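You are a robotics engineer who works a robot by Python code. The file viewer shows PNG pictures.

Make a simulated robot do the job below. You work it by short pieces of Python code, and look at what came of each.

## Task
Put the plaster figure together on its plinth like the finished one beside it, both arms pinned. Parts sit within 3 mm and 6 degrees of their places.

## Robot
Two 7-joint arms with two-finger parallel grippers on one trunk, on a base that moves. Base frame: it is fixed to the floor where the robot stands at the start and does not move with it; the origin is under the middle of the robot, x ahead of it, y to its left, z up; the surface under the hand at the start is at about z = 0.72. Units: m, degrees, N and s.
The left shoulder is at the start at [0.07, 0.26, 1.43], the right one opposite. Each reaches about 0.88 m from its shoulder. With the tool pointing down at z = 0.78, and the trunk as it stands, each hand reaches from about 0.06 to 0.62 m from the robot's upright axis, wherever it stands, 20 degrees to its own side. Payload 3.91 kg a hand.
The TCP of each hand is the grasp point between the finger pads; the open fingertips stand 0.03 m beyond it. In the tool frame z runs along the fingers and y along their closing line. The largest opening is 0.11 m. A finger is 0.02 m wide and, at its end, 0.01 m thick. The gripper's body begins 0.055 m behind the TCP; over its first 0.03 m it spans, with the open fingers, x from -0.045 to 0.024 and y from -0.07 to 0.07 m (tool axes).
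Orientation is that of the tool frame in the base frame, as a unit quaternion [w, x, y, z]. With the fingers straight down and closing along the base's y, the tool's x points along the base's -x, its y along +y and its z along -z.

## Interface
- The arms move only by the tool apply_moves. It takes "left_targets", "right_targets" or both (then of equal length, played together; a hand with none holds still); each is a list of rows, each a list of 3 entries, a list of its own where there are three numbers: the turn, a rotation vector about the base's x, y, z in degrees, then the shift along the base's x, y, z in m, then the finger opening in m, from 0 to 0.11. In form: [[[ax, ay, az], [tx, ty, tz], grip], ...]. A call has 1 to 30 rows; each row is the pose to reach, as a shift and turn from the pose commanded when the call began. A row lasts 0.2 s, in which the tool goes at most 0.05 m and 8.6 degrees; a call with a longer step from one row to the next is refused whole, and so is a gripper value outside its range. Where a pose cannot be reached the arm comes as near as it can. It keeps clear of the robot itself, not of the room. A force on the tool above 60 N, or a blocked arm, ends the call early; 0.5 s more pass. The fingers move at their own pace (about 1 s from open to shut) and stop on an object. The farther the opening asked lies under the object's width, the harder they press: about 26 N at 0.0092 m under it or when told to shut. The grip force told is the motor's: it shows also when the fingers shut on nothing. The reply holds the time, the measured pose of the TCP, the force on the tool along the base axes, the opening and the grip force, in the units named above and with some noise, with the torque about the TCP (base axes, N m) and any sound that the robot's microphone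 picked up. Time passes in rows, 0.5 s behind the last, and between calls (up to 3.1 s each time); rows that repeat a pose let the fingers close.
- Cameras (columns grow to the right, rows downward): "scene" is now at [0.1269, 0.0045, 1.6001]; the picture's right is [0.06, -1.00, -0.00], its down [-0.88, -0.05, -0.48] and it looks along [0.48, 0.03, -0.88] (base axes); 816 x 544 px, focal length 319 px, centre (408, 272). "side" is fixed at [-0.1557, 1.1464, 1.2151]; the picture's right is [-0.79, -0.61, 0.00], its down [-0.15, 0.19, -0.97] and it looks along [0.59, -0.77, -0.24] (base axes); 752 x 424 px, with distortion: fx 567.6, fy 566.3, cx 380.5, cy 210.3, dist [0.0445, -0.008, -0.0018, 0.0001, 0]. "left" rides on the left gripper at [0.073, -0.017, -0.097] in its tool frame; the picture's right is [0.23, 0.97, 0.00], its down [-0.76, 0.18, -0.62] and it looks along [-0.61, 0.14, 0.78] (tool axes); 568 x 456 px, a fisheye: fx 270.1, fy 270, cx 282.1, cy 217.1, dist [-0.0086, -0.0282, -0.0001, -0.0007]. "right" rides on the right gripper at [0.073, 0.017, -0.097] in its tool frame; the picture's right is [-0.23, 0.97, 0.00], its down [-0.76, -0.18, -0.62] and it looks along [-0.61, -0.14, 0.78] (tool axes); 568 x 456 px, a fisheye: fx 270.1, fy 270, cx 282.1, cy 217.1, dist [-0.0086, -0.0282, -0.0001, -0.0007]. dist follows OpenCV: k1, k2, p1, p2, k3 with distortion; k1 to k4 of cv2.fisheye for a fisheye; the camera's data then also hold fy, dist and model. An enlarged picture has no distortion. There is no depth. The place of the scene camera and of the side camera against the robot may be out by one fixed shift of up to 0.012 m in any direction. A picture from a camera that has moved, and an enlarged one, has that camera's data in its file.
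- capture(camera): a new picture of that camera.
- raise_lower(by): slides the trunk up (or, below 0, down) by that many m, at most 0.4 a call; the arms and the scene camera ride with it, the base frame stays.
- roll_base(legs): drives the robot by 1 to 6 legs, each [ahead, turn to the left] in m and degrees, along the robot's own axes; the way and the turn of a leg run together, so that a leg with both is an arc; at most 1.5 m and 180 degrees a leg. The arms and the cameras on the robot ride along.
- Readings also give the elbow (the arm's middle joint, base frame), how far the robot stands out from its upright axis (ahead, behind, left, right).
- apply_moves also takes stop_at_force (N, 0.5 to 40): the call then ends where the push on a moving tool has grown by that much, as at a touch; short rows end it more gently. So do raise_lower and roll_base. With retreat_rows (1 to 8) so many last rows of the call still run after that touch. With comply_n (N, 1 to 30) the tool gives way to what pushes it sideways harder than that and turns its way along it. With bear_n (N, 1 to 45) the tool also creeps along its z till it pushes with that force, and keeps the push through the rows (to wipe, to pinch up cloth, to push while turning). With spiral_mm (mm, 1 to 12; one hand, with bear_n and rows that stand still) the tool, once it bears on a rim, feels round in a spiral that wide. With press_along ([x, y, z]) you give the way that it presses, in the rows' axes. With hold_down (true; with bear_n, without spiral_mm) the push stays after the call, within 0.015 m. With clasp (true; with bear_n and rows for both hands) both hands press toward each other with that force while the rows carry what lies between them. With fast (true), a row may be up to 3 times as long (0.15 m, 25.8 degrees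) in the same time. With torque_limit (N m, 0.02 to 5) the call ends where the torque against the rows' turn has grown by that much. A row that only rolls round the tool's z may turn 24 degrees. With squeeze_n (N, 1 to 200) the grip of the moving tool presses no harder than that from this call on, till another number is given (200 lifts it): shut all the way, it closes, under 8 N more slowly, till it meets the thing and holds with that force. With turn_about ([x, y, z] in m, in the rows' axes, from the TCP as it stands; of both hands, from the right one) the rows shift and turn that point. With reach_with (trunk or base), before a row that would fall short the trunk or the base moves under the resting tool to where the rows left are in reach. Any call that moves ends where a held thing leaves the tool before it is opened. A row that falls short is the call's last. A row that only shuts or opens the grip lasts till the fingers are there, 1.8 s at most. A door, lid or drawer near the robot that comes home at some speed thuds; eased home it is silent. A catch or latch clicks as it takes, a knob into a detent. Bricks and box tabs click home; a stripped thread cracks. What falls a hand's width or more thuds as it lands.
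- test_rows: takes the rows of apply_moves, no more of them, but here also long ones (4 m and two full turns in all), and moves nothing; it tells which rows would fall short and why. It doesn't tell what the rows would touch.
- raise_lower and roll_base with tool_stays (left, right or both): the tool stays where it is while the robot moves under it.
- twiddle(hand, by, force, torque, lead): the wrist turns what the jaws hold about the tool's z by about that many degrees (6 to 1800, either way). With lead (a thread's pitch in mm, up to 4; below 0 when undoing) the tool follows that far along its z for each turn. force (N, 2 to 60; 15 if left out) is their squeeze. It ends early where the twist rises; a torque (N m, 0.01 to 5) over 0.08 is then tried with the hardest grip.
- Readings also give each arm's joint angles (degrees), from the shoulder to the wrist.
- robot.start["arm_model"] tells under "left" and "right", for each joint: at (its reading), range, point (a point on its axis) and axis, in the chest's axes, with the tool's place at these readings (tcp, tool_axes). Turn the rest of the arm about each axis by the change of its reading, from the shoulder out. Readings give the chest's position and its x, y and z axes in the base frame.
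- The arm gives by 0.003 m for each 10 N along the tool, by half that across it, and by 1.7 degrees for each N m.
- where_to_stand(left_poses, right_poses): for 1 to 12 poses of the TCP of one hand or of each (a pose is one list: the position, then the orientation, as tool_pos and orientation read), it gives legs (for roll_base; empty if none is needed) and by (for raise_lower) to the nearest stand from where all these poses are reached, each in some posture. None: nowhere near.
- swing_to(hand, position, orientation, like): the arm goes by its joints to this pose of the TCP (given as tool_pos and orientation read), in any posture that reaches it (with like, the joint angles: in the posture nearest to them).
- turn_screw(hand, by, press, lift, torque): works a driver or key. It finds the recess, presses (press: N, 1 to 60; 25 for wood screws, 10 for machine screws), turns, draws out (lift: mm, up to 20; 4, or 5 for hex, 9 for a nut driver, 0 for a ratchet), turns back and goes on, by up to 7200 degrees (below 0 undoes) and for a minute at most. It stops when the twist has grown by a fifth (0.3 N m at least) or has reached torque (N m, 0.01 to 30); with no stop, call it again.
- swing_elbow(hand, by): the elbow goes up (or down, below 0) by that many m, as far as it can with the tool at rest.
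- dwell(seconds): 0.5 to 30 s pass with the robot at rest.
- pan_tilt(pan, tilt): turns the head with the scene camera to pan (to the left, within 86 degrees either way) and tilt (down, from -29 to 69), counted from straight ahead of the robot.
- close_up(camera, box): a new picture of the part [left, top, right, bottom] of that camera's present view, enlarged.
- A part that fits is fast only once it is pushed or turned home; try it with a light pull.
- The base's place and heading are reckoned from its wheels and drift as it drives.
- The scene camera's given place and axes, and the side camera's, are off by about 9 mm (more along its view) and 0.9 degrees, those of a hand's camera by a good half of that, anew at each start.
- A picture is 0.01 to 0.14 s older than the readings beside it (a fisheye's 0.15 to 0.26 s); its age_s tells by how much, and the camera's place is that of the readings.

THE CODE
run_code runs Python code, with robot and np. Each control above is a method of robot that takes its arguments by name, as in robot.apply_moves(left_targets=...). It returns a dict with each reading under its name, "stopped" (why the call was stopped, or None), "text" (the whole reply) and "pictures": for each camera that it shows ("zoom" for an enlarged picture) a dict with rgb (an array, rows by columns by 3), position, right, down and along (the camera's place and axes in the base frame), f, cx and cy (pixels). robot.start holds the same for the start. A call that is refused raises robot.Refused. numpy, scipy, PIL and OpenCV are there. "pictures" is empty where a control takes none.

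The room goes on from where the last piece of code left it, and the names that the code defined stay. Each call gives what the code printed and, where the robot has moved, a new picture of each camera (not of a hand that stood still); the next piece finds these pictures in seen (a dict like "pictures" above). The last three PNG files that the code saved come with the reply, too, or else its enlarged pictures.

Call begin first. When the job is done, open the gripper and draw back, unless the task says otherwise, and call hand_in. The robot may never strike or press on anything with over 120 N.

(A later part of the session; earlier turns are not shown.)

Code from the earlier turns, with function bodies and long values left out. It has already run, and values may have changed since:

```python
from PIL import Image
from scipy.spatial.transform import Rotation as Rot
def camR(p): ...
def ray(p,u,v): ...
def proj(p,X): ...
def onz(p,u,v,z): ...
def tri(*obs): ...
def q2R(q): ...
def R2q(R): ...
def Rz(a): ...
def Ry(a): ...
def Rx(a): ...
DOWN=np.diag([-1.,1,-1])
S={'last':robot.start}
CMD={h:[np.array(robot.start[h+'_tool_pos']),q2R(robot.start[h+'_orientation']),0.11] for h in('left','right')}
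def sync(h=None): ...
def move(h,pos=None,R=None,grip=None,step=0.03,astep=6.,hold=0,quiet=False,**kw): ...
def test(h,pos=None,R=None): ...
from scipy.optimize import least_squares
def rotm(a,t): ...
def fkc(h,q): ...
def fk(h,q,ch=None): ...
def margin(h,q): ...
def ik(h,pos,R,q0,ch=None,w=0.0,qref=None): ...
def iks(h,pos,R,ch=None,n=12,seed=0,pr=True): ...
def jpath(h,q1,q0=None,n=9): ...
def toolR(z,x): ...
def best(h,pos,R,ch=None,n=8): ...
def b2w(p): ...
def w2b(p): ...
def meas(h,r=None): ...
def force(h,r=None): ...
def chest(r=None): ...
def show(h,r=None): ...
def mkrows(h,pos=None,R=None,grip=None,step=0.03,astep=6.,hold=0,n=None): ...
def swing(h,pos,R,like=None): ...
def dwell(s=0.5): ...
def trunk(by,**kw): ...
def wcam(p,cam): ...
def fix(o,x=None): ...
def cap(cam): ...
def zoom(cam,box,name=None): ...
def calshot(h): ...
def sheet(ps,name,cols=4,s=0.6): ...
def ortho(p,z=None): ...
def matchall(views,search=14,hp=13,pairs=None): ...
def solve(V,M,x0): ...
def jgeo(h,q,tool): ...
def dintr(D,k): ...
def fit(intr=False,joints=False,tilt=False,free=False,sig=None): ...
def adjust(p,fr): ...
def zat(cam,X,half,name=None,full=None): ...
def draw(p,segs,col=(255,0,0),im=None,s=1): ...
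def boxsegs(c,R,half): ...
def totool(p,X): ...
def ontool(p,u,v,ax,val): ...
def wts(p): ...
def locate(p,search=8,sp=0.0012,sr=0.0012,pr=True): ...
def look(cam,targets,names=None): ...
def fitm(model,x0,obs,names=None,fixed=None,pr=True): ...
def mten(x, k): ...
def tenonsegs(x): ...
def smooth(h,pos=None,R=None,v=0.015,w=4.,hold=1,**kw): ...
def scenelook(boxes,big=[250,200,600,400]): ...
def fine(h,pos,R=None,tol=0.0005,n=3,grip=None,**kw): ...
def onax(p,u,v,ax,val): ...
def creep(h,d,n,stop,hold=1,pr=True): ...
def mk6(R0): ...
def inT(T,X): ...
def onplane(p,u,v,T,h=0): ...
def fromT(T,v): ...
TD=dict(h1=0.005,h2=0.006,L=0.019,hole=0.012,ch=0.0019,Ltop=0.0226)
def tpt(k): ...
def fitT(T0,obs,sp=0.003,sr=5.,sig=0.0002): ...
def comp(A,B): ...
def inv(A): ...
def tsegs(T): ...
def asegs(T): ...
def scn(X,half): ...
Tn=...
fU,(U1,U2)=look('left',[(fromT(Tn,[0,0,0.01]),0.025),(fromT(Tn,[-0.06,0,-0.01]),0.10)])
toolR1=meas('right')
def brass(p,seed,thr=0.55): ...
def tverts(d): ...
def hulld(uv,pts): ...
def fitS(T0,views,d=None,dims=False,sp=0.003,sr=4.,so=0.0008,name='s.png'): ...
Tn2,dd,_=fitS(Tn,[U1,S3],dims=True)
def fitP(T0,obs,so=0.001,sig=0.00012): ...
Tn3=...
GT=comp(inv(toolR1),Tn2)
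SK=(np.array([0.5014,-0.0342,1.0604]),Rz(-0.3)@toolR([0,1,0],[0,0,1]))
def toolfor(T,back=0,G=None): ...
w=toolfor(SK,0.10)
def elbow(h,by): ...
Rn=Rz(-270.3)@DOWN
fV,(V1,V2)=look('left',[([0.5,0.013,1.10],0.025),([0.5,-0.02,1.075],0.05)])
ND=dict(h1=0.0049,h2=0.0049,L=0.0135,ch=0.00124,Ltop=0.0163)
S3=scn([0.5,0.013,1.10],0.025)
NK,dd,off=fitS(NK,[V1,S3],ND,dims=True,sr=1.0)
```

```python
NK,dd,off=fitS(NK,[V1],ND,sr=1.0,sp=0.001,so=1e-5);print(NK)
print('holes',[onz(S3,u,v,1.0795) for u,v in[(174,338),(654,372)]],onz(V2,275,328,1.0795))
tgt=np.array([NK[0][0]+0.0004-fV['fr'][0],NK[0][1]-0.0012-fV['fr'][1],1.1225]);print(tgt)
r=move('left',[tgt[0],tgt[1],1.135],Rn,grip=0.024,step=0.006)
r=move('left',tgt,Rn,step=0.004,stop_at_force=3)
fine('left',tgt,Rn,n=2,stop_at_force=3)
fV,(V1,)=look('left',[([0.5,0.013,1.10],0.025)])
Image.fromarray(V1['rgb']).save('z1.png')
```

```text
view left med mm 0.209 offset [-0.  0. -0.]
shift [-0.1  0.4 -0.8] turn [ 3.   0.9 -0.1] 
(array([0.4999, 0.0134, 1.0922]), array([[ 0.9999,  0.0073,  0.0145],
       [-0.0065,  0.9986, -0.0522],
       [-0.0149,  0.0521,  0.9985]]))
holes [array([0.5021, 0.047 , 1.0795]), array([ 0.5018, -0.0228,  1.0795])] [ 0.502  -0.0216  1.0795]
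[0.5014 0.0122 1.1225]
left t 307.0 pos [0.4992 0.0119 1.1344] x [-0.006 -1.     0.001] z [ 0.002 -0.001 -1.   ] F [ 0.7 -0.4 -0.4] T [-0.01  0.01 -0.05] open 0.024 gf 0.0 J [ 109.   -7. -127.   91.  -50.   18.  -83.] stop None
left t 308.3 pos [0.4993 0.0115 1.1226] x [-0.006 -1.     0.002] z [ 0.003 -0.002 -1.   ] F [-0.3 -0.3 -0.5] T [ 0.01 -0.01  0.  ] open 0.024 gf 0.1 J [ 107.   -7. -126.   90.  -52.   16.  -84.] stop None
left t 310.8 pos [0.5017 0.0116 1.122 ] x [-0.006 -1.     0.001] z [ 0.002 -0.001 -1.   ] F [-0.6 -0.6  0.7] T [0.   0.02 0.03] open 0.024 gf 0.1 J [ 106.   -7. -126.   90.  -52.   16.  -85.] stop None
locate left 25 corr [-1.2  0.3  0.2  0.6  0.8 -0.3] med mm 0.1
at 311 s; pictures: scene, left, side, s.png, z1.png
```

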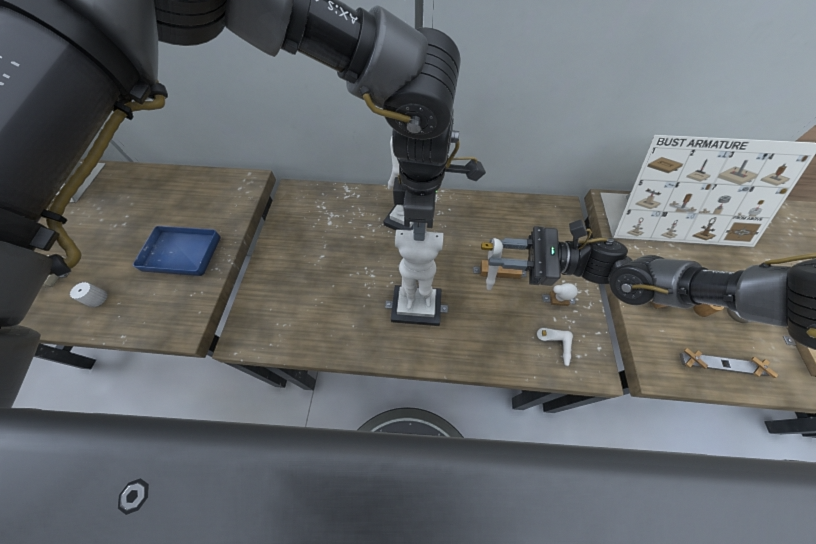

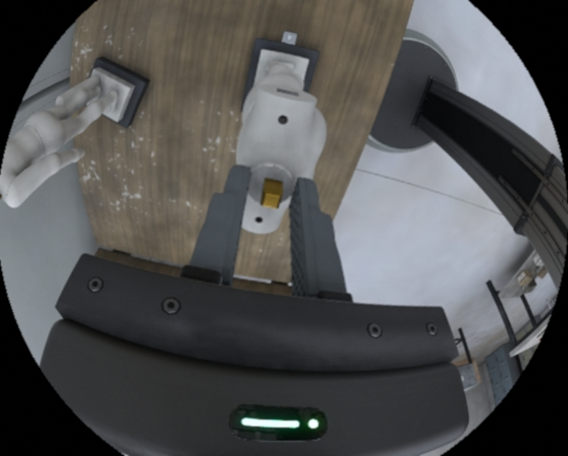

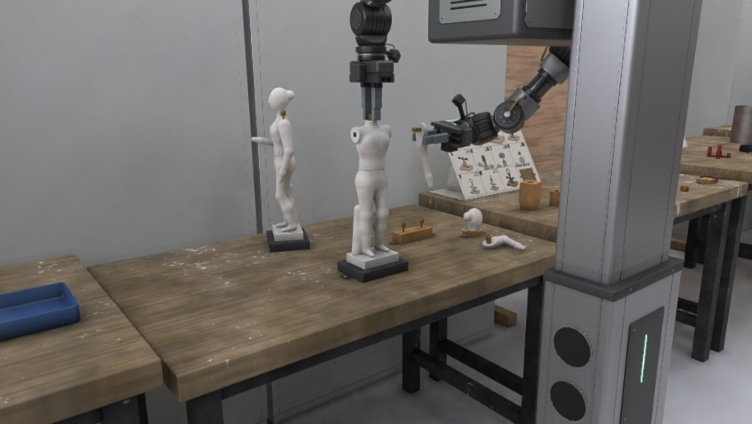

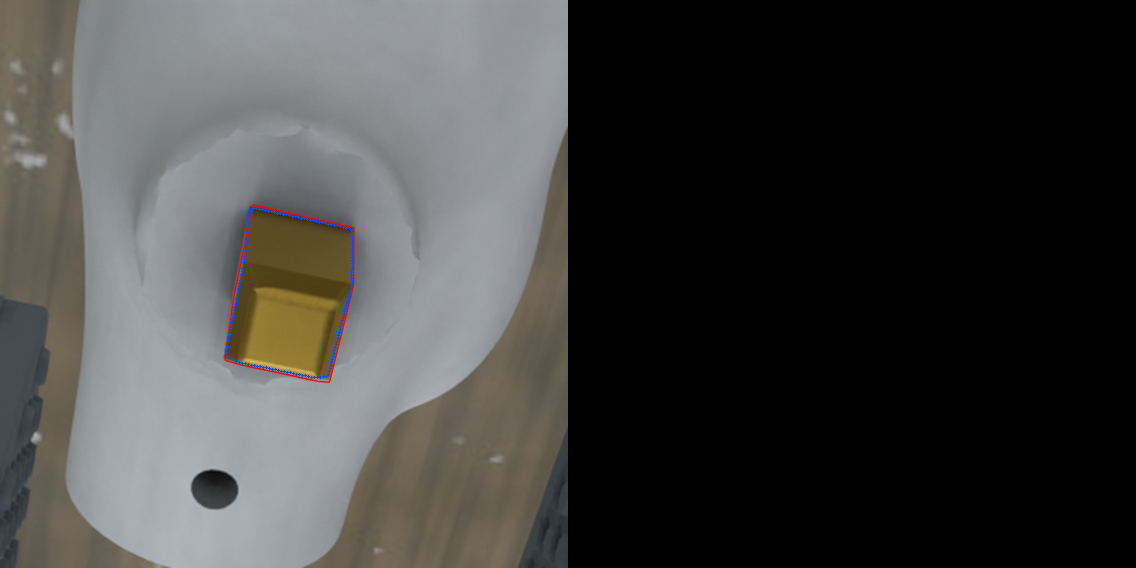

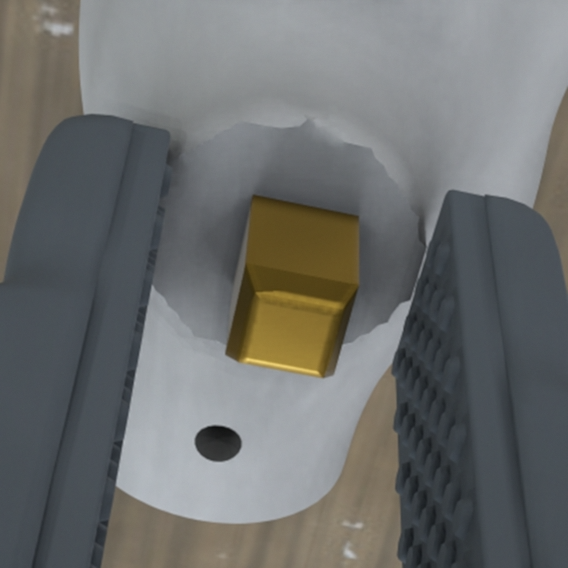

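```python
r=move('left',grip=0.014)
r=move('left',grip=0.0,hold=3)
dwell(0.5);sync('right')
fN,(N2,)=look('right',[(SK[0],0.025)])
N2=fix(N2)
c=np.array([onax(N2,u,v,1,SK[0][1]) for u,v in[(284,284)]])
w=toolfor(SK,0.031)
r=smooth('right',*w,v=0.01)
fine('right',*w,n=2);show('left')
Tn=comp(meas('right'),GT)
fV,(V1,)=look('left',[(fromT(SK,[0,0,-0.012]),0.03)])
S3=scn(fromT(SK,[0,0,-0.012]),0.03)
def ssegs(S_): 
    P=[fromT(S_,[a*0.0054,b*0.0064,0]) for a,b in[(-1,-1),(-1,1),(1,1),(1,-1)]];return [(P[i],P[(i+1)%4]) for i in range(4)]
Image.fromarray(draw(N2,ssegs(SK))).save('z1.png')
Image.fromarray(draw(V1,ssegs(SK)+tsegs(Tn))).save('z2.png');Image.fromarray(draw(S3,ssegs(SK)+tsegs(Tn))).save('z3.png')
```

```text
left t 311.5 pos [0.5013 0.0135 1.1225] x [-0.006 -1.     0.001] z [ 0.002 -0.001 -1.   ] F [ 0.2 -0.6 -0.7] T [ 0.01  0.03 -0.01] open 0.0137 gf 0.1 J [ 107.   -7. -126.   90.  -52.   16.  -84.] stop None
left t 312.4 pos [0.5013 0.0133 1.1224] x [-0.006 -1.     0.001] z [ 0.002 -0.001 -1.   ] F [-0.6 -0.5 -0.6] T [0.02 0.01 0.04] open 0.0095 gf 25.7 J [ 106.   -7. -126.   90.  -52.   16.  -85.] stop None
locate: few 0
right t 315.4 pos [ 0.5017 -0.0943  1.0365] x [-0.132  0.058  0.99 ] z [ 0.039  0.998 -0.054] F [-1.6 -0.9 -0.7] T [-0.01  0.01  0.03] open 0.031 gf 23.7 J [  56.   38. -111.   80.   23.   42. -127.] stop None
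right t 318.2 pos [ 0.5011 -0.0952  1.0379] x [-0.131  0.05   0.99 ] z [ 0.038  0.998 -0.046] F [-0.6 -0.1 -0.7] T [ 0.01  0.01 -0.02] open 0.031 gf 23.5 J [  57.   38. -113.   80.   26.   43. -126.] stop None
left t 318.2 pos [0.5013 0.0133 1.1224] x [-0.006 -1.     0.001] z [ 0.002 -0.001 -1.   ] F [-1.8  0.8  0.5] T [-0.01  0.04  0.02] open 0.0095 gf 25.9 J [ 107.   -7. -126.   90.  -52.   16.  -85.] stop None
locate left 25 corr [-0.6 -1.2 -1.3  0.3  1.1 -1.2] med mm 0.1
locate scene 91 corr [-0.2  0.2  0.  -0.2 -0.3 -0. ] med mm 0.09
at 318 s; pictures: scene, right, left, side, z1.png, z2.png, z3.png
```

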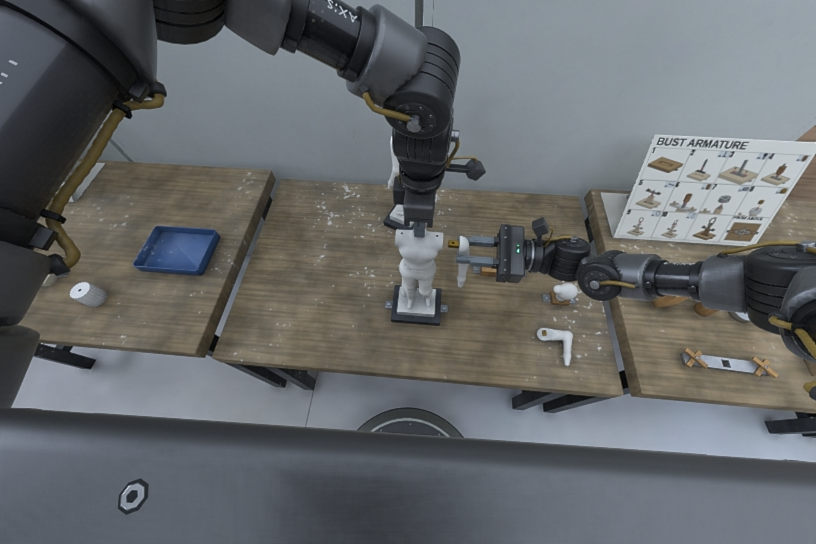

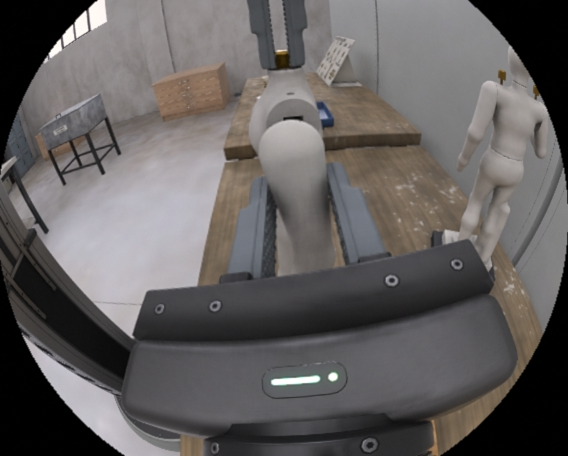

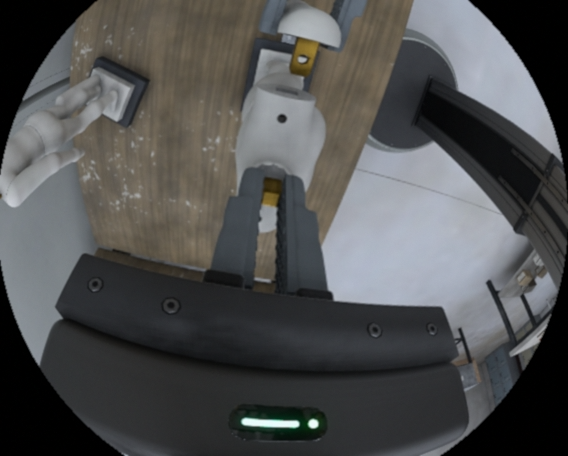

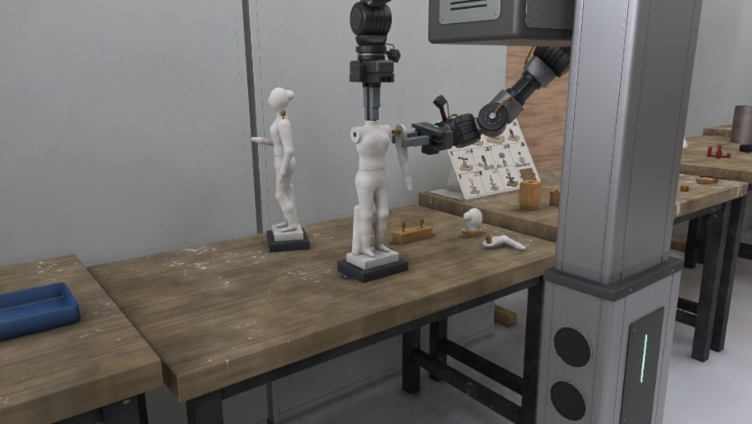

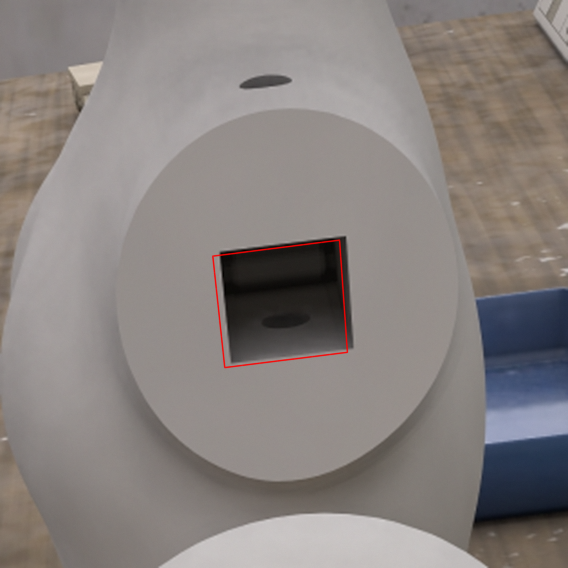

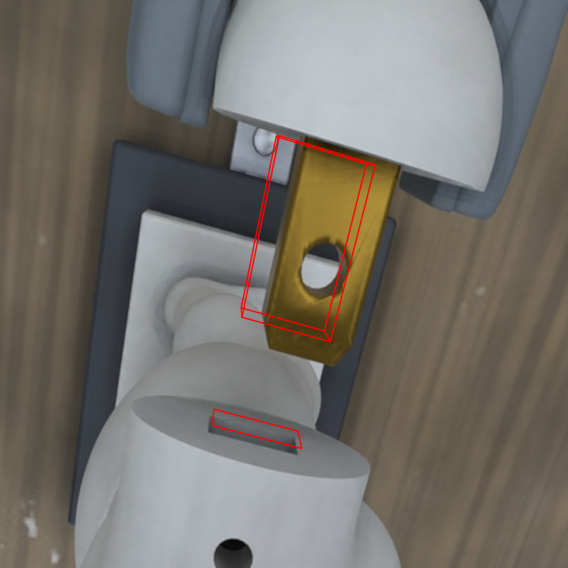

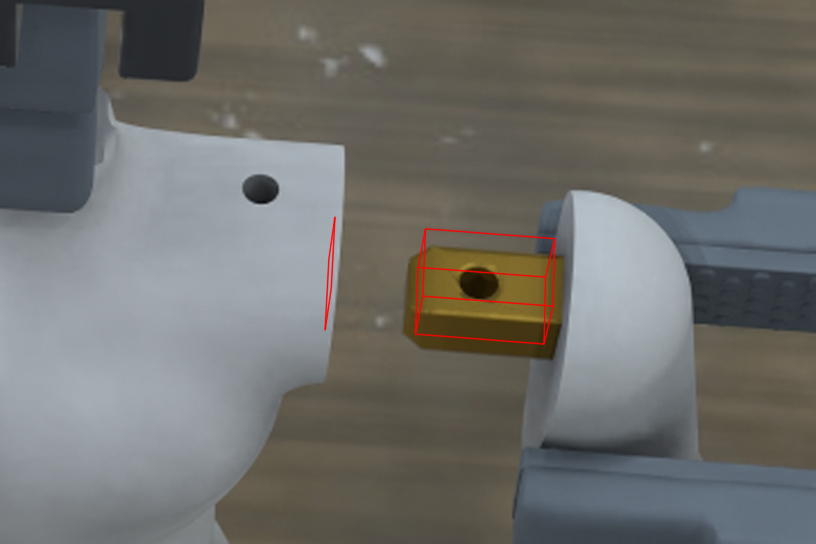

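```python
brass.__defaults__=(0.42,)
Tm,_,off=fitS((Tn[0]+[-0.003,-0.001,0],Tn[1]),[V1,S3],sr=1.0,so=0.0008);print(Tm)
sc_,e=tri((V1,252.5,434.7),(S3,334.5,264));print('socket',sc_,e)
print('torso hole',tri((V1,233,556),(S3,261,188)))
print('socket corners',[onz(V1,u,v,sc_[2]+dz) for u,v,dz in[(210,416,-.0054),(295,439,-.0054),(208,430,.0054),(297,454,.0054)]])
print('tenon tip',fromT(Tm,[0,0,0.02]),'hole',tri((V1,323,267),(S3,478,283)),fromT(Tm,[0.0049,0,0.012]))
print('N2 socket',[onax(N2,u,v,1,SK[0][1]) for u,v in[(220,252),(346,236),(353,348),(231,363)]])
```

```text
view left med mm 0.161 offset [0.2 0.3 0.5]
  view scene med mm 0.175 offset [-0.2 -0.3 -0.4]
shift [-0.3  0.   1.5] turn [-0.3 -0.3  0.3] 
(array([ 0.4974, -0.0675,  1.0622]), array([[ 0.0023,  0.9999,  0.011 ],
       [-0.0027, -0.011 ,  0.9999],
       [ 1.    , -0.0023,  0.0027]]))
socket [ 0.5017 -0.0342  1.0627] [0.0006 0.0006]
torso hole (array([ 0.5019, -0.0223,  1.0801]), array([0.0004, 0.0004]))
socket corners [array([ 0.5081, -0.0336,  1.0573]), array([ 0.4953, -0.0334,  1.0573]), array([ 0.5083, -0.034 ,  1.0681]), array([ 0.4956, -0.0338,  1.0681])]
tenon tip [ 0.4976 -0.0475  1.0623] hole (array([ 0.4979, -0.0554,  1.0656]), array([0.0002, 0.0002])) [ 0.4975 -0.0555  1.0671]
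N2 socket [array([ 0.4958, -0.0342,  1.0661]), array([ 0.5085, -0.0342,  1.066 ]), array([ 0.5085, -0.0342,  1.0553]), array([ 0.4957, -0.0342,  1.0553])]
at 318 s; pictures: s.png
```

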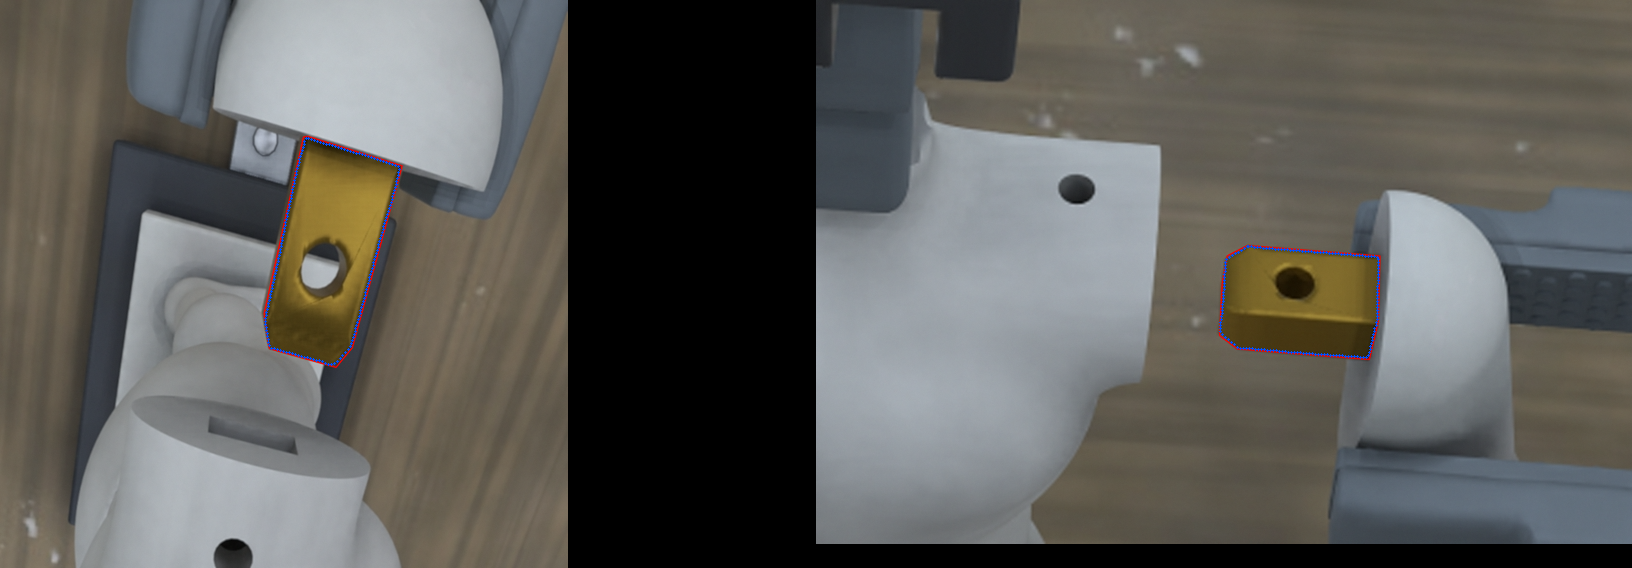

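```python
def nudge(h,d,R=None,tol=0.0004,n=3,**kw):
    dwell(0.5);p,Rm=meas(h);fine(h,p+np.array(d),R if R is not None else Rm,tol=tol,n=n,**kw)
p0=meas('right')
nudge('right',[0.0041,0.006,0.0003])
Tn=comp(meas('right'),comp(inv(p0),Tm))
def armcheck(Tn,cam,SKp):
    global V1,S3
    fV,(V1,)=look(cam,[(fromT(SKp,[0,0,-0.008]),0.028)])
    S3=scn(fromT(SKp,[0,0,-0.008]),0.025)
    Tm,_,off=fitS(Tn,[V1,S3],sr=0.7,so=0.0008,name=None);print(Tm)
    line=[(fromT(Tm,[0,0,-0.01]),fromT(Tm,[0,0,0.06]))]
    def cyl(T,z,r=0.018):
        P=[fromT(T,[r*np.cos(a),r*np.sin(a),z]) for a in np.linspace(0,2*np.pi,25)];return list(zip(P[:-1],P[1:]))
    dz=float(inT(Tm,SKp[0])[2]);ims=[]
    for p,o in zip((V1,S3),off):
        T=(Tm[0]+o,Tm[1])
        ims.append(draw(p,cyl(T,dz)+ssegs((fromT(T,[0,0,dz]),T[1]))+[(fromT(T,[0.0178,0,dz+0.012-0.003]),fromT(T,[0.0178,0,dz+0.012+0.003]))]))
    Image.fromarray(ims[0]).save('z1.png');Image.fromarray(ims[1]).save('z2.png');print('gap',dz-0.0222)
    return Tm
brass.__defaults__=(0.36,)
SKm=(sc_,SK[1])
Tm=armcheck(Tn,'left',SKm);p0=meas('right')
```

```text
right t 322.4 pos [ 0.5044 -0.0906  1.0376] x [-0.131  0.05   0.99 ] z [ 0.038  0.998 -0.046] F [-0.7 -0.9 -0.9] T [-0.02 -0.01  0.01] open 0.031 gf 24.1 J [  57.   37. -112.   79.   26.   42. -125.] stop None
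locate left 24 corr [-0.7 -1.1 -1.3  0.3  1.  -1.3] med mm 0.11
locate scene 90 corr [-0.1  0.3  0.  -0.2 -0.2 -0.1] med mm 0.08
  view left med mm 0.077 offset [-0.3  0.7 -0.2]
  view scene med mm 0.082 offset [ 0.4 -0.7  0.1]
shift [ 1.   0.7 -0.6] turn [-0.1  0.1 -0.7] 
(array([ 0.5017, -0.0622,  1.0613]), array([[-0.0103,  0.9999,  0.0126],
       [-0.0046, -0.0126,  0.9999],
       [ 0.9999,  0.0102,  0.0047]]))
gap 0.005793054927074277
at 322 s; pictures: scene, right, side, z1.png, z2.png
```

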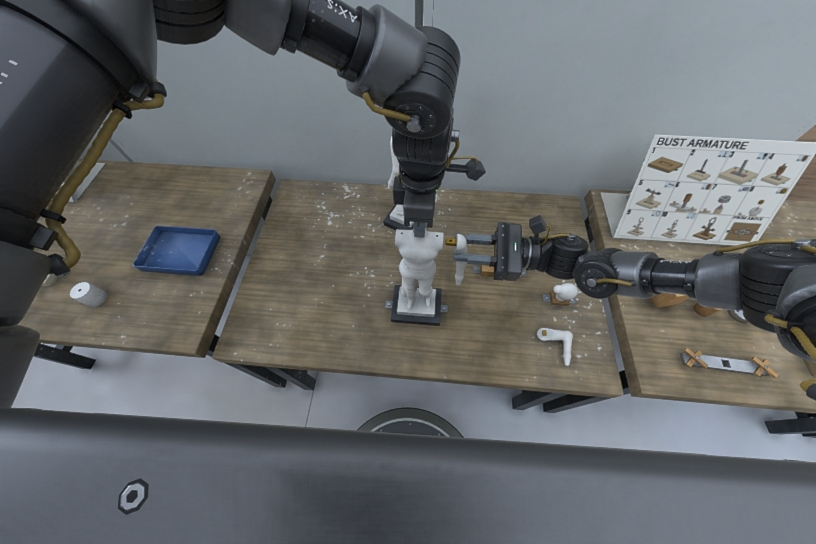

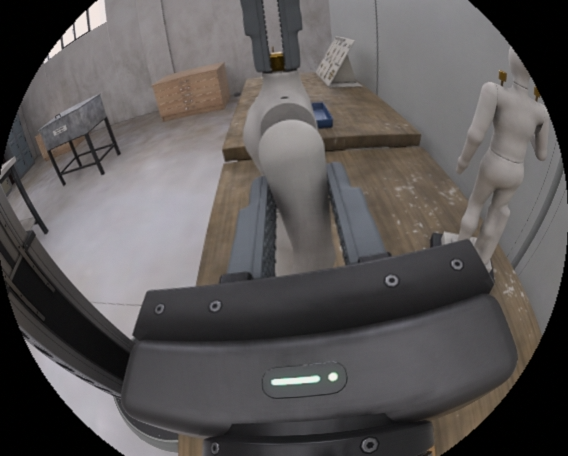

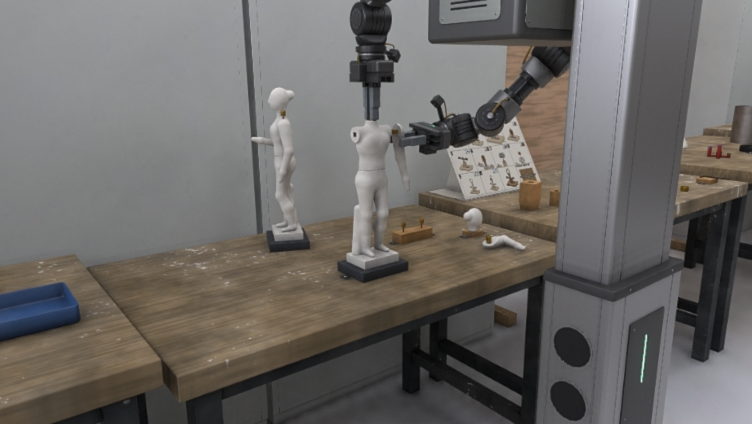

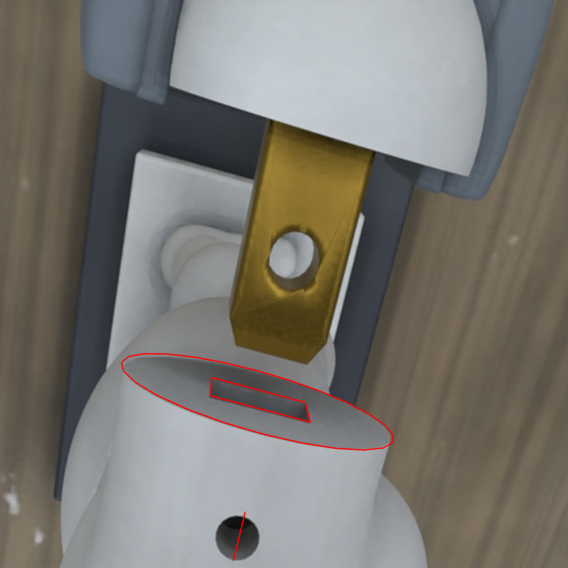

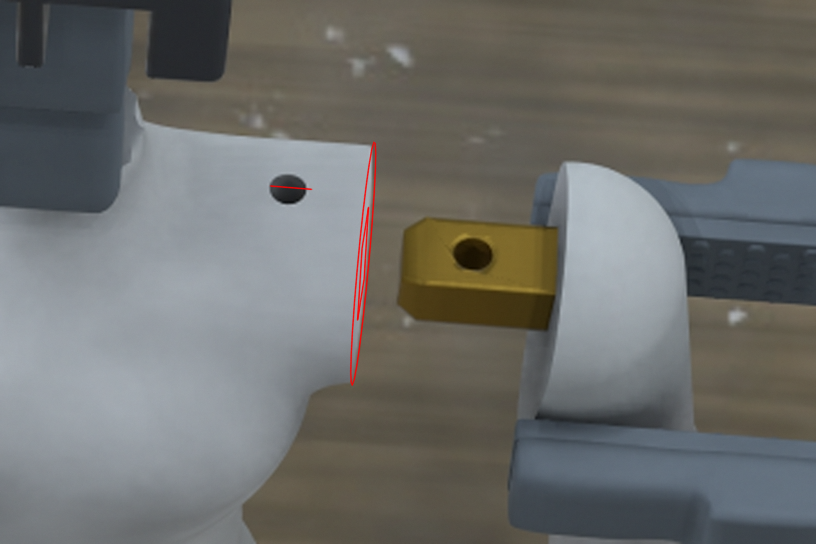

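```python
dwell(0.5);sync('right');p0=meas('right');dA=np.array([0.006,1,0.])
r=move('right',p0[0]+dA*0.014,step=0.002,stop_at_force=3);show('left')
if not r['stopped']:
    r=move('right',p0[0]+dA*0.025,step=0.002,stop_at_force=3);show('left')
dwell(0.5);show('right');print('went',meas('right')[0]-p0[0])
fV,(V1,)=look('left',[(fromT(SKm,[0,0,0.002]),0.028)])
S3=scn(fromT(SKm,[0,0,0]),0.03)
Image.fromarray(V1['rgb']).save('z1.png');Image.fromarray(S3['rgb']).save('z2.png')
```

```text
right t 324.9 pos [ 0.5041 -0.0761  1.0396] x [-0.131  0.05   0.99 ] z [ 0.038  0.998 -0.046] F [-0.3  0.4  0.2] T [-0.01  0.01 -0.01] open 0.031 gf 24.3 J [  57.   36. -112.   80.   25.   41. -125.] stop None
left t 324.9 pos [0.5013 0.0133 1.1224] x [-0.006 -1.     0.001] z [ 0.002 -0.001 -1.   ] F [-0.8  0.2  0.4] T [0.03 0.02 0.03] open 0.0095 gf 26.0 J [ 107.   -7. -126.   90.  -52.   16.  -85.] stop None
right t 326.5 pos [ 0.5046 -0.0652  1.0399] x [-0.133  0.052  0.99 ] z [ 0.042  0.998 -0.047] F [ 0.6  0.4 -0.1] T [-0.07  0.03 -0.04] open 0.031 gf 23.4 J [  57.   35. -112.   80.   25.   40. -126.] stop None
left t 326.5 pos [0.5014 0.0134 1.1224] x [-0.006 -1.     0.001] z [ 0.002 -0.001 -1.   ] F [-1.4  0.7  0.7] T [ 0.03  0.05 -0.06] open 0.0095 gf 26.2 J [ 107.   -7. -126.   90.  -52.   16.  -85.] stop None
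right t 327.0 pos [ 0.5046 -0.0653  1.0399] x [-0.13   0.051  0.99 ] z [ 0.039  0.998 -0.047] F [ 1.1 -0.2  0.7] T [-0.06  0.04 -0.03] open 0.031 gf 23.9 J [  57.   35. -112.   80.   25.   40. -126.] stop None
went [0.0003 0.0252 0.0023]
locate left 23 corr [-0.7 -1.3 -1.1  0.6  0.9 -1.1] med mm 0.12
locate scene 89 corr [-0.2  0.3 -0.  -0.2 -0.3 -0.1] med mm 0.09
at 327 s; pictures: scene, right, side, z1.png, z2.png
```

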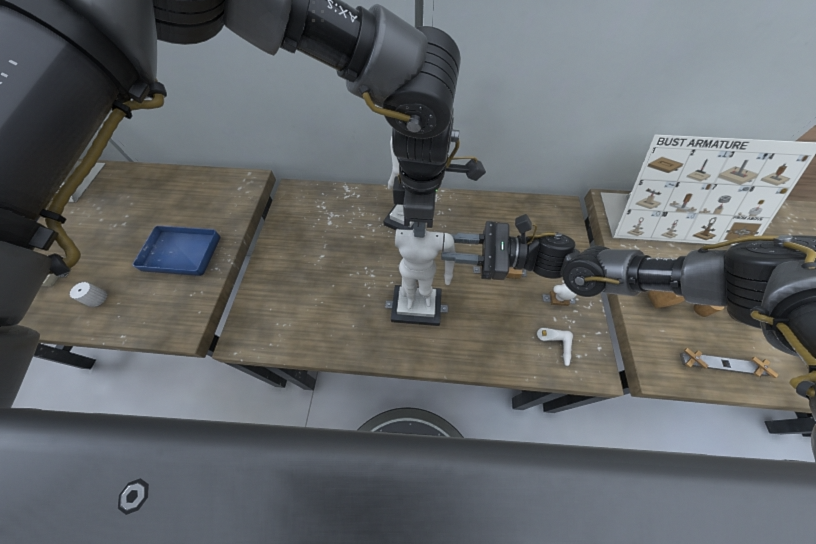

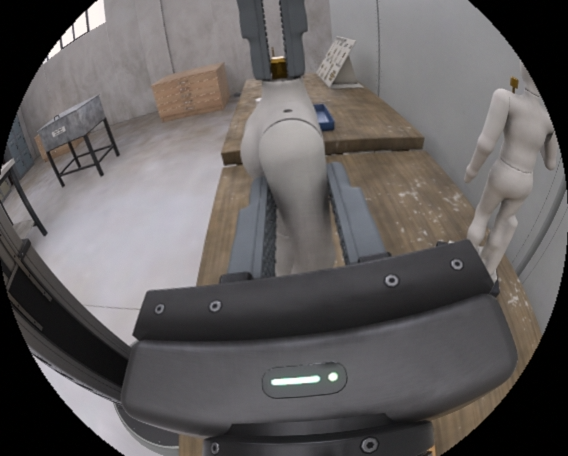

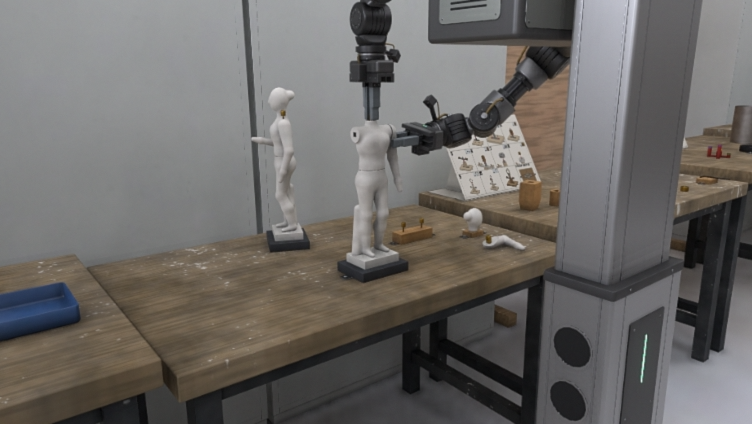

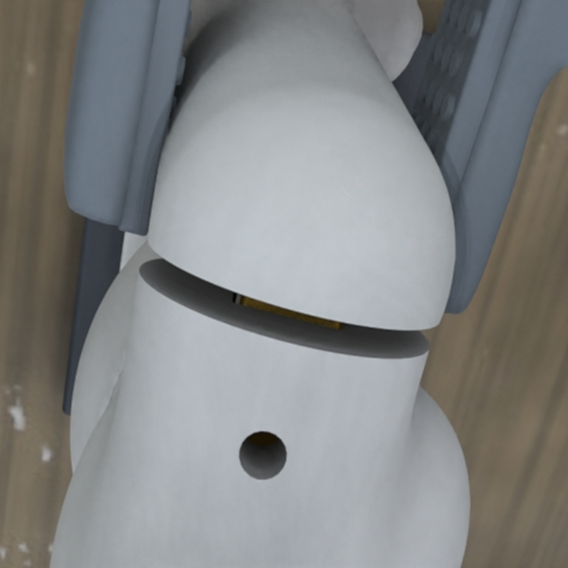

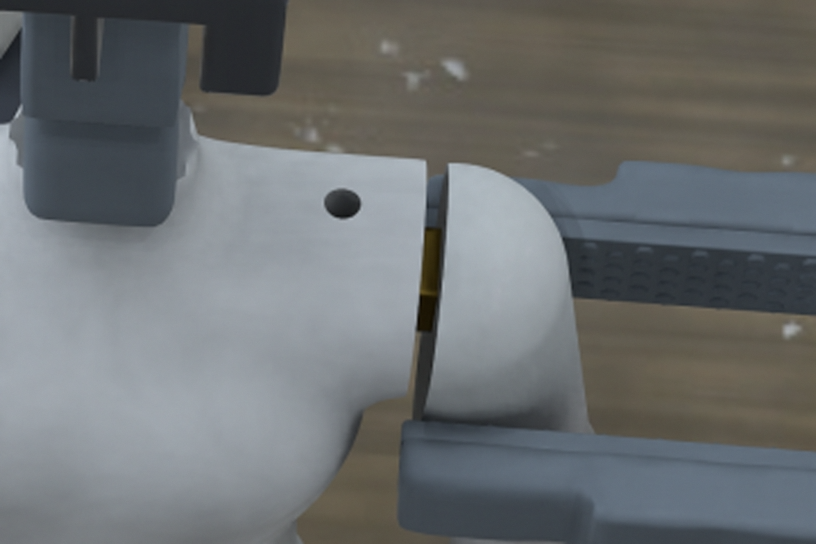

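```python
creep('right',[0,0.001,0],7,lambda F,p:F[1]<-3,hold=2)
dwell(0.6);show('right');show('left')
fV,(V1,)=look('left',[(fromT(SKm,[0,0,0.002]),0.028)])
S3=scn(fromT(SKm,[0,0,0]),0.03)
Image.fromarray(V1['rgb']).save('z1.png');Image.fromarray(S3['rgb']).save('z2.png')
```

```text
0 [ 0.5047 -0.0652  1.0398] [ 1.  -1.6  0. ] [ 0.02 -0.03  0.04] cmd [ 0.5045 -0.0646  1.0376]
1 [ 0.5047 -0.0652  1.0397] [ 0.1 -1.9 -0.2] [0.05 0.   0.04] cmd [ 0.5045 -0.0636  1.0376]
2 [ 0.5047 -0.065   1.0397] [ 0.1 -4.1  0.1] [0.07 0.01 0.06] cmd [ 0.5045 -0.0626  1.0376]
right t 329.6 pos [ 0.5047 -0.065   1.0397] x [-0.131  0.048  0.99 ] z [ 0.036  0.998 -0.044] F [ 0.5 -3.3  0.4] T [0.06 0.01 0.04] open 0.031 gf 23.4 J [  57.   35. -112.   80.   25.   40. -126.] stop None
left t 329.6 pos [0.5014 0.0135 1.1224] x [-0.006 -1.     0.001] z [ 0.002 -0.001 -1.   ] F [-1.1  1.9  0. ] T [-0.05  0.03 -0.09] open 0.0095 gf 25.8 J [ 107.   -7. -126.   90.  -52.   16.  -85.] stop None
locate left 23 corr [-0.5 -0.6  0.4  0.5  0.5  0.6] med mm 0.09
locate scene 90 corr [-0.1  0.3  0.  -0.2 -0.3 -0. ] med mm 0.08
at 330 s; pictures: scene, side, z1.png, z2.png
```

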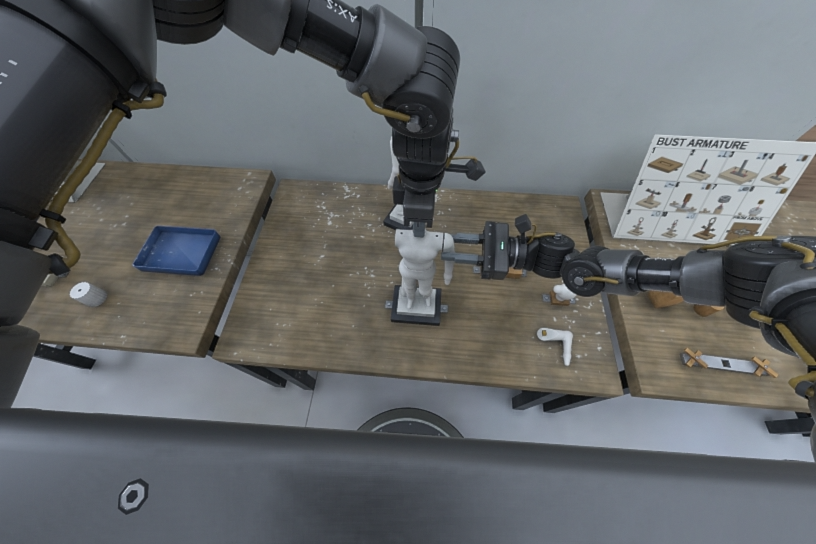

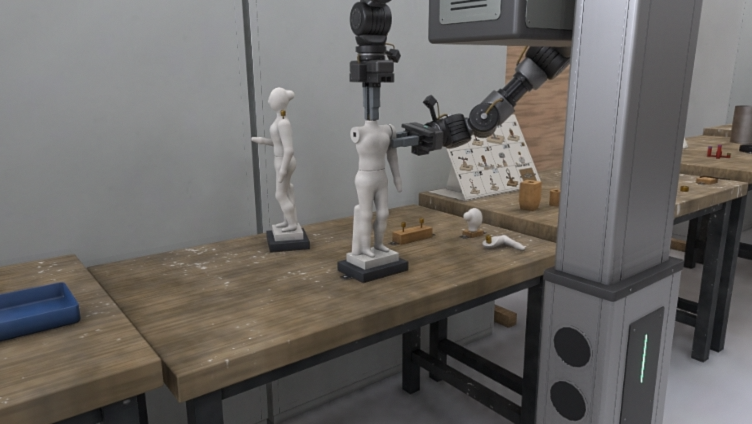

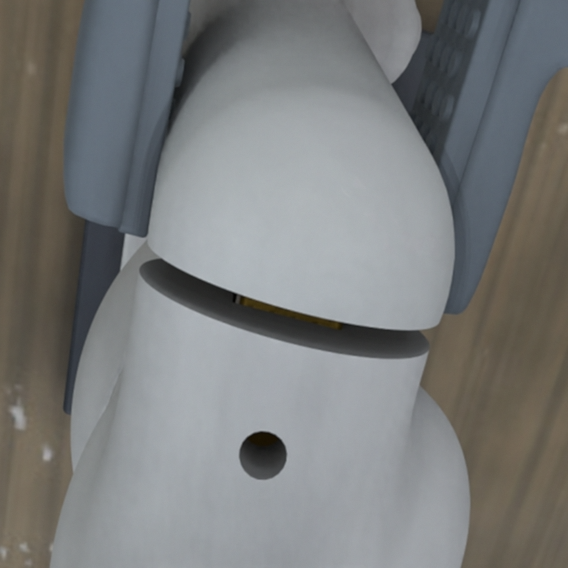

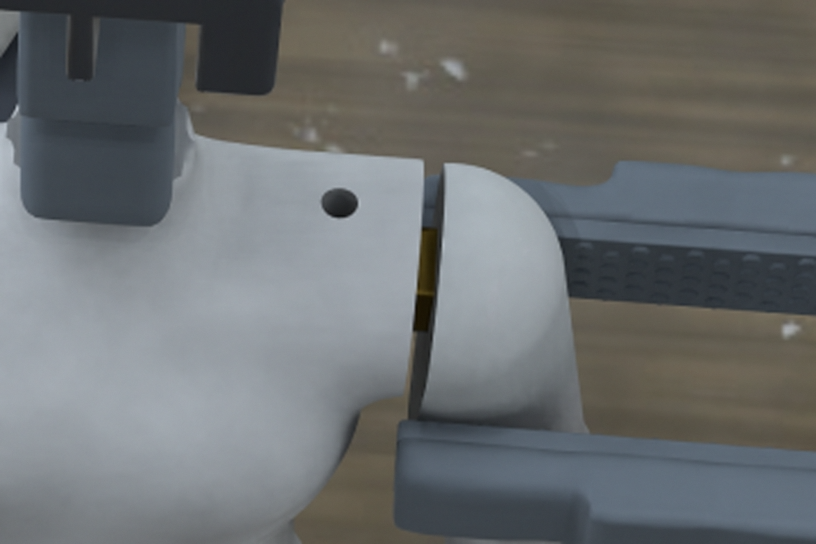

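```python
r=move('right',CMD['right'][0]+[0,-0.003,0.001],hold=2);show('left')
r=move('right',grip=0.038,hold=3)
dwell(1.0)
S3=scn(fromT(SKm,[-0.01,0,0]),0.04);Image.fromarray(S3['rgb']).save('z2.png')
```

```text
right t 330.8 pos [ 0.505  -0.0653  1.0401] x [-0.129  0.054  0.99 ] z [ 0.037  0.998 -0.049] F [-0.   0.9  0.2] T [-0.2   0.01  0.  ] open 0.031 gf 23.5 J [  57.   35. -112.   80.   25.   40. -126.] stop None
left t 330.8 pos [0.5016 0.0135 1.1224] x [-0.004 -1.     0.001] z [ 0.002 -0.001 -1.   ] F [-0.8  0.6  0.5] T [-0.04  0.05 -0.01] open 0.0095 gf 26.6 J [ 107.   -7. -126.   90.  -52.   16.  -85.] stop None
right t 332.0 pos [ 0.5048 -0.0649  1.0424] x [-0.128  0.047  0.991] z [ 0.033  0.999 -0.044] F [ 0.2 -0.3 -0.1] T [ 0.02 -0.    0.  ] open 0.0379 gf 0.2 J [  57.   35. -112.   80.   25.   40. -125.] stop None
locate scene 92 corr [-0.1  0.2  0.  -0.2 -0.3 -0. ] med mm 0.09
at 333 s; pictures: scene, right, side, z2.png
```

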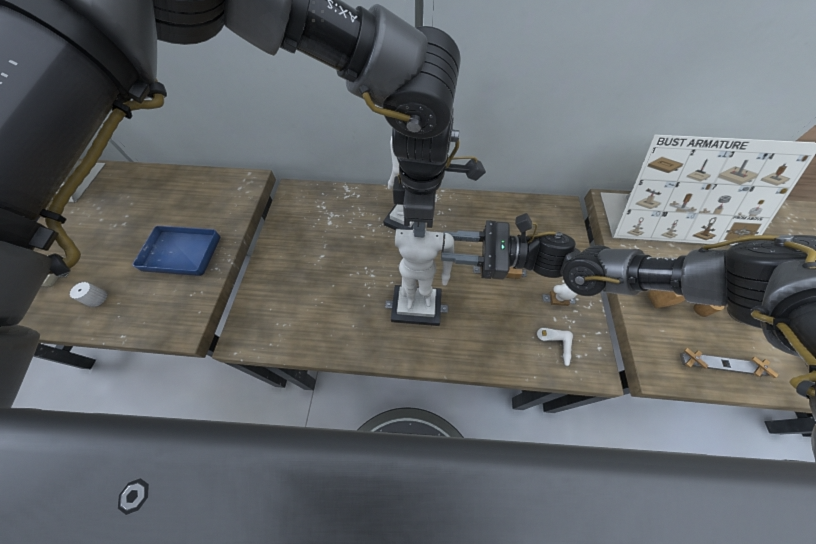

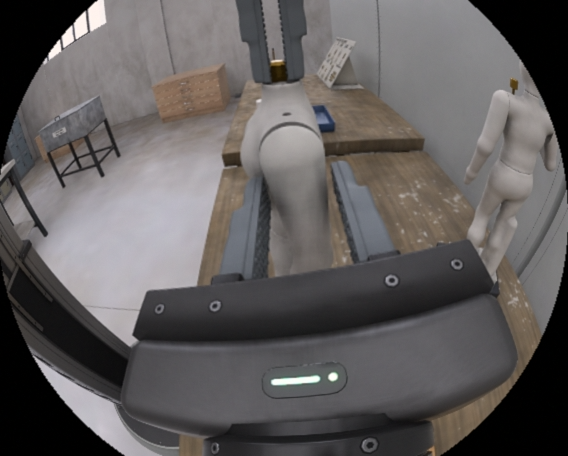

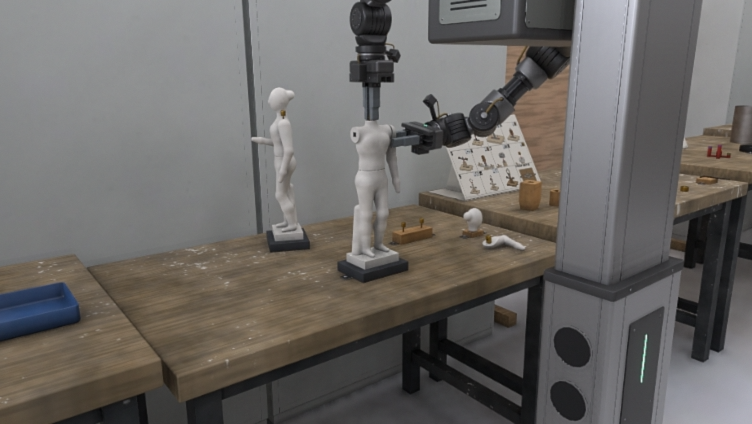

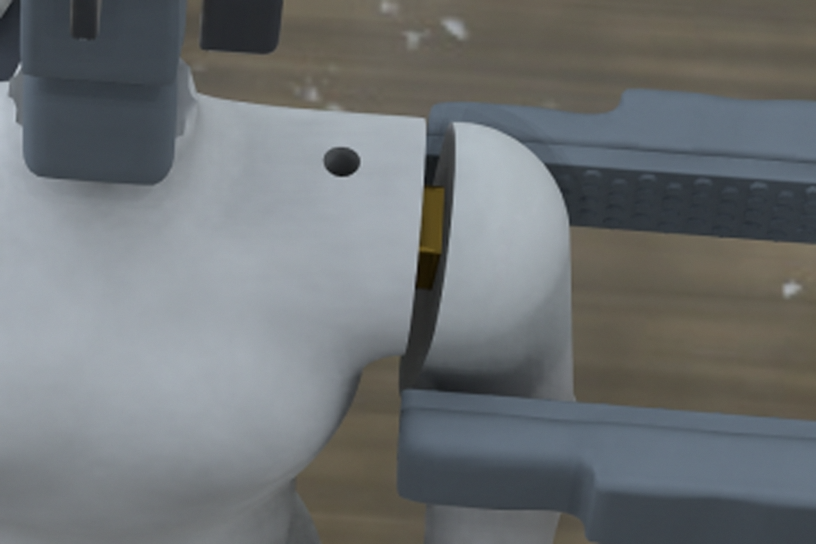

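```python
sync('right')
r=move('right',grip=0.05)
r=move('right',CMD['right'][0]+[0,-0.045,0],step=0.008)
Rp=toolR([0,1,0],[0,0,1])
r=move('right',[0.503,-0.105,1.0645],Rp,grip=0.002,step=0.01,hold=2)
fine('right',[0.503,-0.096,1.0645],Rp,n=2)
creep('right',[0,0.0015,0],14,lambda F,p:F[1]<-3.5,hold=1)
dwell(0.6);show('right');show('left')
fV,(V1,)=look('left',[(fromT(SKm,[0,0,0.002]),0.028)])
S3=scn(fromT(SKm,[0,0,0]),0.03)
Image.fromarray(V1['rgb']).save('z1.png');Image.fromarray(S3['rgb']).save('z2.png')
```

```text
right t 333.8 pos [ 0.5043 -0.065   1.0405] x [-0.129  0.049  0.99 ] z [ 0.038  0.998 -0.044] F [ 0.2  0.1 -0.3] T [-0.02 -0.01 -0.02] open 0.0501 gf 0.1 J [  57.   35. -112.   80.   25.   40. -125.] stop None
right t 335.6 pos [ 0.5047 -0.1115  1.0409] x [-0.129  0.049  0.99 ] z [ 0.038  0.998 -0.044] F [0.7 0.3 0.1] T [ 0.01  0.   -0.01] open 0.0501 gf 0.0 J [  57.   40. -112.   79.   25.   45. -125.] stop None
right t 337.2 pos [ 0.5035 -0.1058  1.0613] x [-0.001  0.004  1.   ] z [ 0.005  1.    -0.004] F [ 0.3 -0.1 -0.3] T [0.02 0.01 0.04] open 0.0 gf 20.8 J [  57.   40. -109.   81.   23.   46. -118.] stop None
right t 340.0 pos [ 0.5027 -0.0958  1.0644] x [ 0.001 -0.003  1.   ] z [-0.002  1.     0.003] F [-1.  -0.2  0.2] T [-0.03 -0.01 -0.01] open 0.0 gf 20.3 J [  57.   39. -109.   81.   23.   46. -118.] stop None
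0 [ 0.5025 -0.0949  1.0642] [-0.1  0.1 -0.5] [0.   0.   0.04] cmd [ 0.5027 -0.0943  1.0644]
1 [ 0.5018 -0.0932  1.0651] [ 1.2 -0.3 -0.1] [-0.   -0.03  0.  ] cmd [ 0.5027 -0.0928  1.0644]
2 [ 0.5018 -0.0916  1.0649] [ 0.1 -0.2 -0.2] [-0.04 -0.01 -0.06] cmd [ 0.5027 -0.0913  1.0644]
3 [ 0.5028 -0.0895  1.065 ] [-1.   0.3 -0.2] [0.   0.02 0.01] cmd [ 0.5027 -0.0898  1.0644]
4 [ 0.5018 -0.0902  1.0642] [ 0.2 -0.1 -0.2] [-0.01 -0.   -0.02] cmd [ 0.5027 -0.0883  1.0644]
5 [ 0.5024 -0.0877  1.0642] [1.  0.6 0.1] [ 0.01  0.01 -0.05] cmd [ 0.5027 -0.0868  1.0644]
6 [ 0.5031 -0.0862  1.0644] [0.8 0.  0.4] [ 0.02 -0.    0.01] cmd [ 0.5027 -0.0853  1.0644]
7 [ 0.5033 -0.0857  1.0643] [-0.  -2.6  0.2] [0.01 0.04 0.04] cmd [ 0.5027 -0.0838  1.0644]
8 [ 0.5029 -0.0843  1.0668] [ 0.1 -2.   0.9] [-0.01  0.01 -0.02] cmd [ 0.5027 -0.0823  1.0644]
9 [ 0.503  -0.0842  1.0665] [-0.1 -3.3  3. ] [ 0.    0.   -0.04] cmd [ 0.5027 -0.0808  1.0644]
  !! stopped None err 0.0049 0.51
10 [ 0.5031 -0.0837  1.0666] [-0.4 -5.6  3.6] [0.09 0.02 0.02] cmd [ 0.5027 -0.0793  1.0644]
right t 346.4 pos [ 0.5014 -0.0832  1.0649] x [-0.    -0.005  1.   ] z [-0.002  1.     0.005] F [-0.8 -5.4  2.9] T [0.07 0.02 0.01] open 0.0 gf 20.7 J [  57.   38. -109.   82.   23.   45. -118.] stop None
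left t 346.4 pos [0.5014 0.0134 1.1224] x [-0.002 -1.     0.   ] z [ 0.  0. -1.] F [-0.3  2.8 -0.1] T [0.03 0.02 0.05] open 0.0095 gf 26.7 J [ 107.   -7. -126.   90.  -52.   16.  -84.] stop None
locate left 25 corr [-0.1 -0.4  0.3 -0.1 -0.1  1. ] med mm 0.12
locate scene 91 corr [-0.1  0.2 -0.  -0.2 -0.2  0. ] med mm 0.09
at 346 s; pictures: scene, right, side, z1.png, z2.png
```

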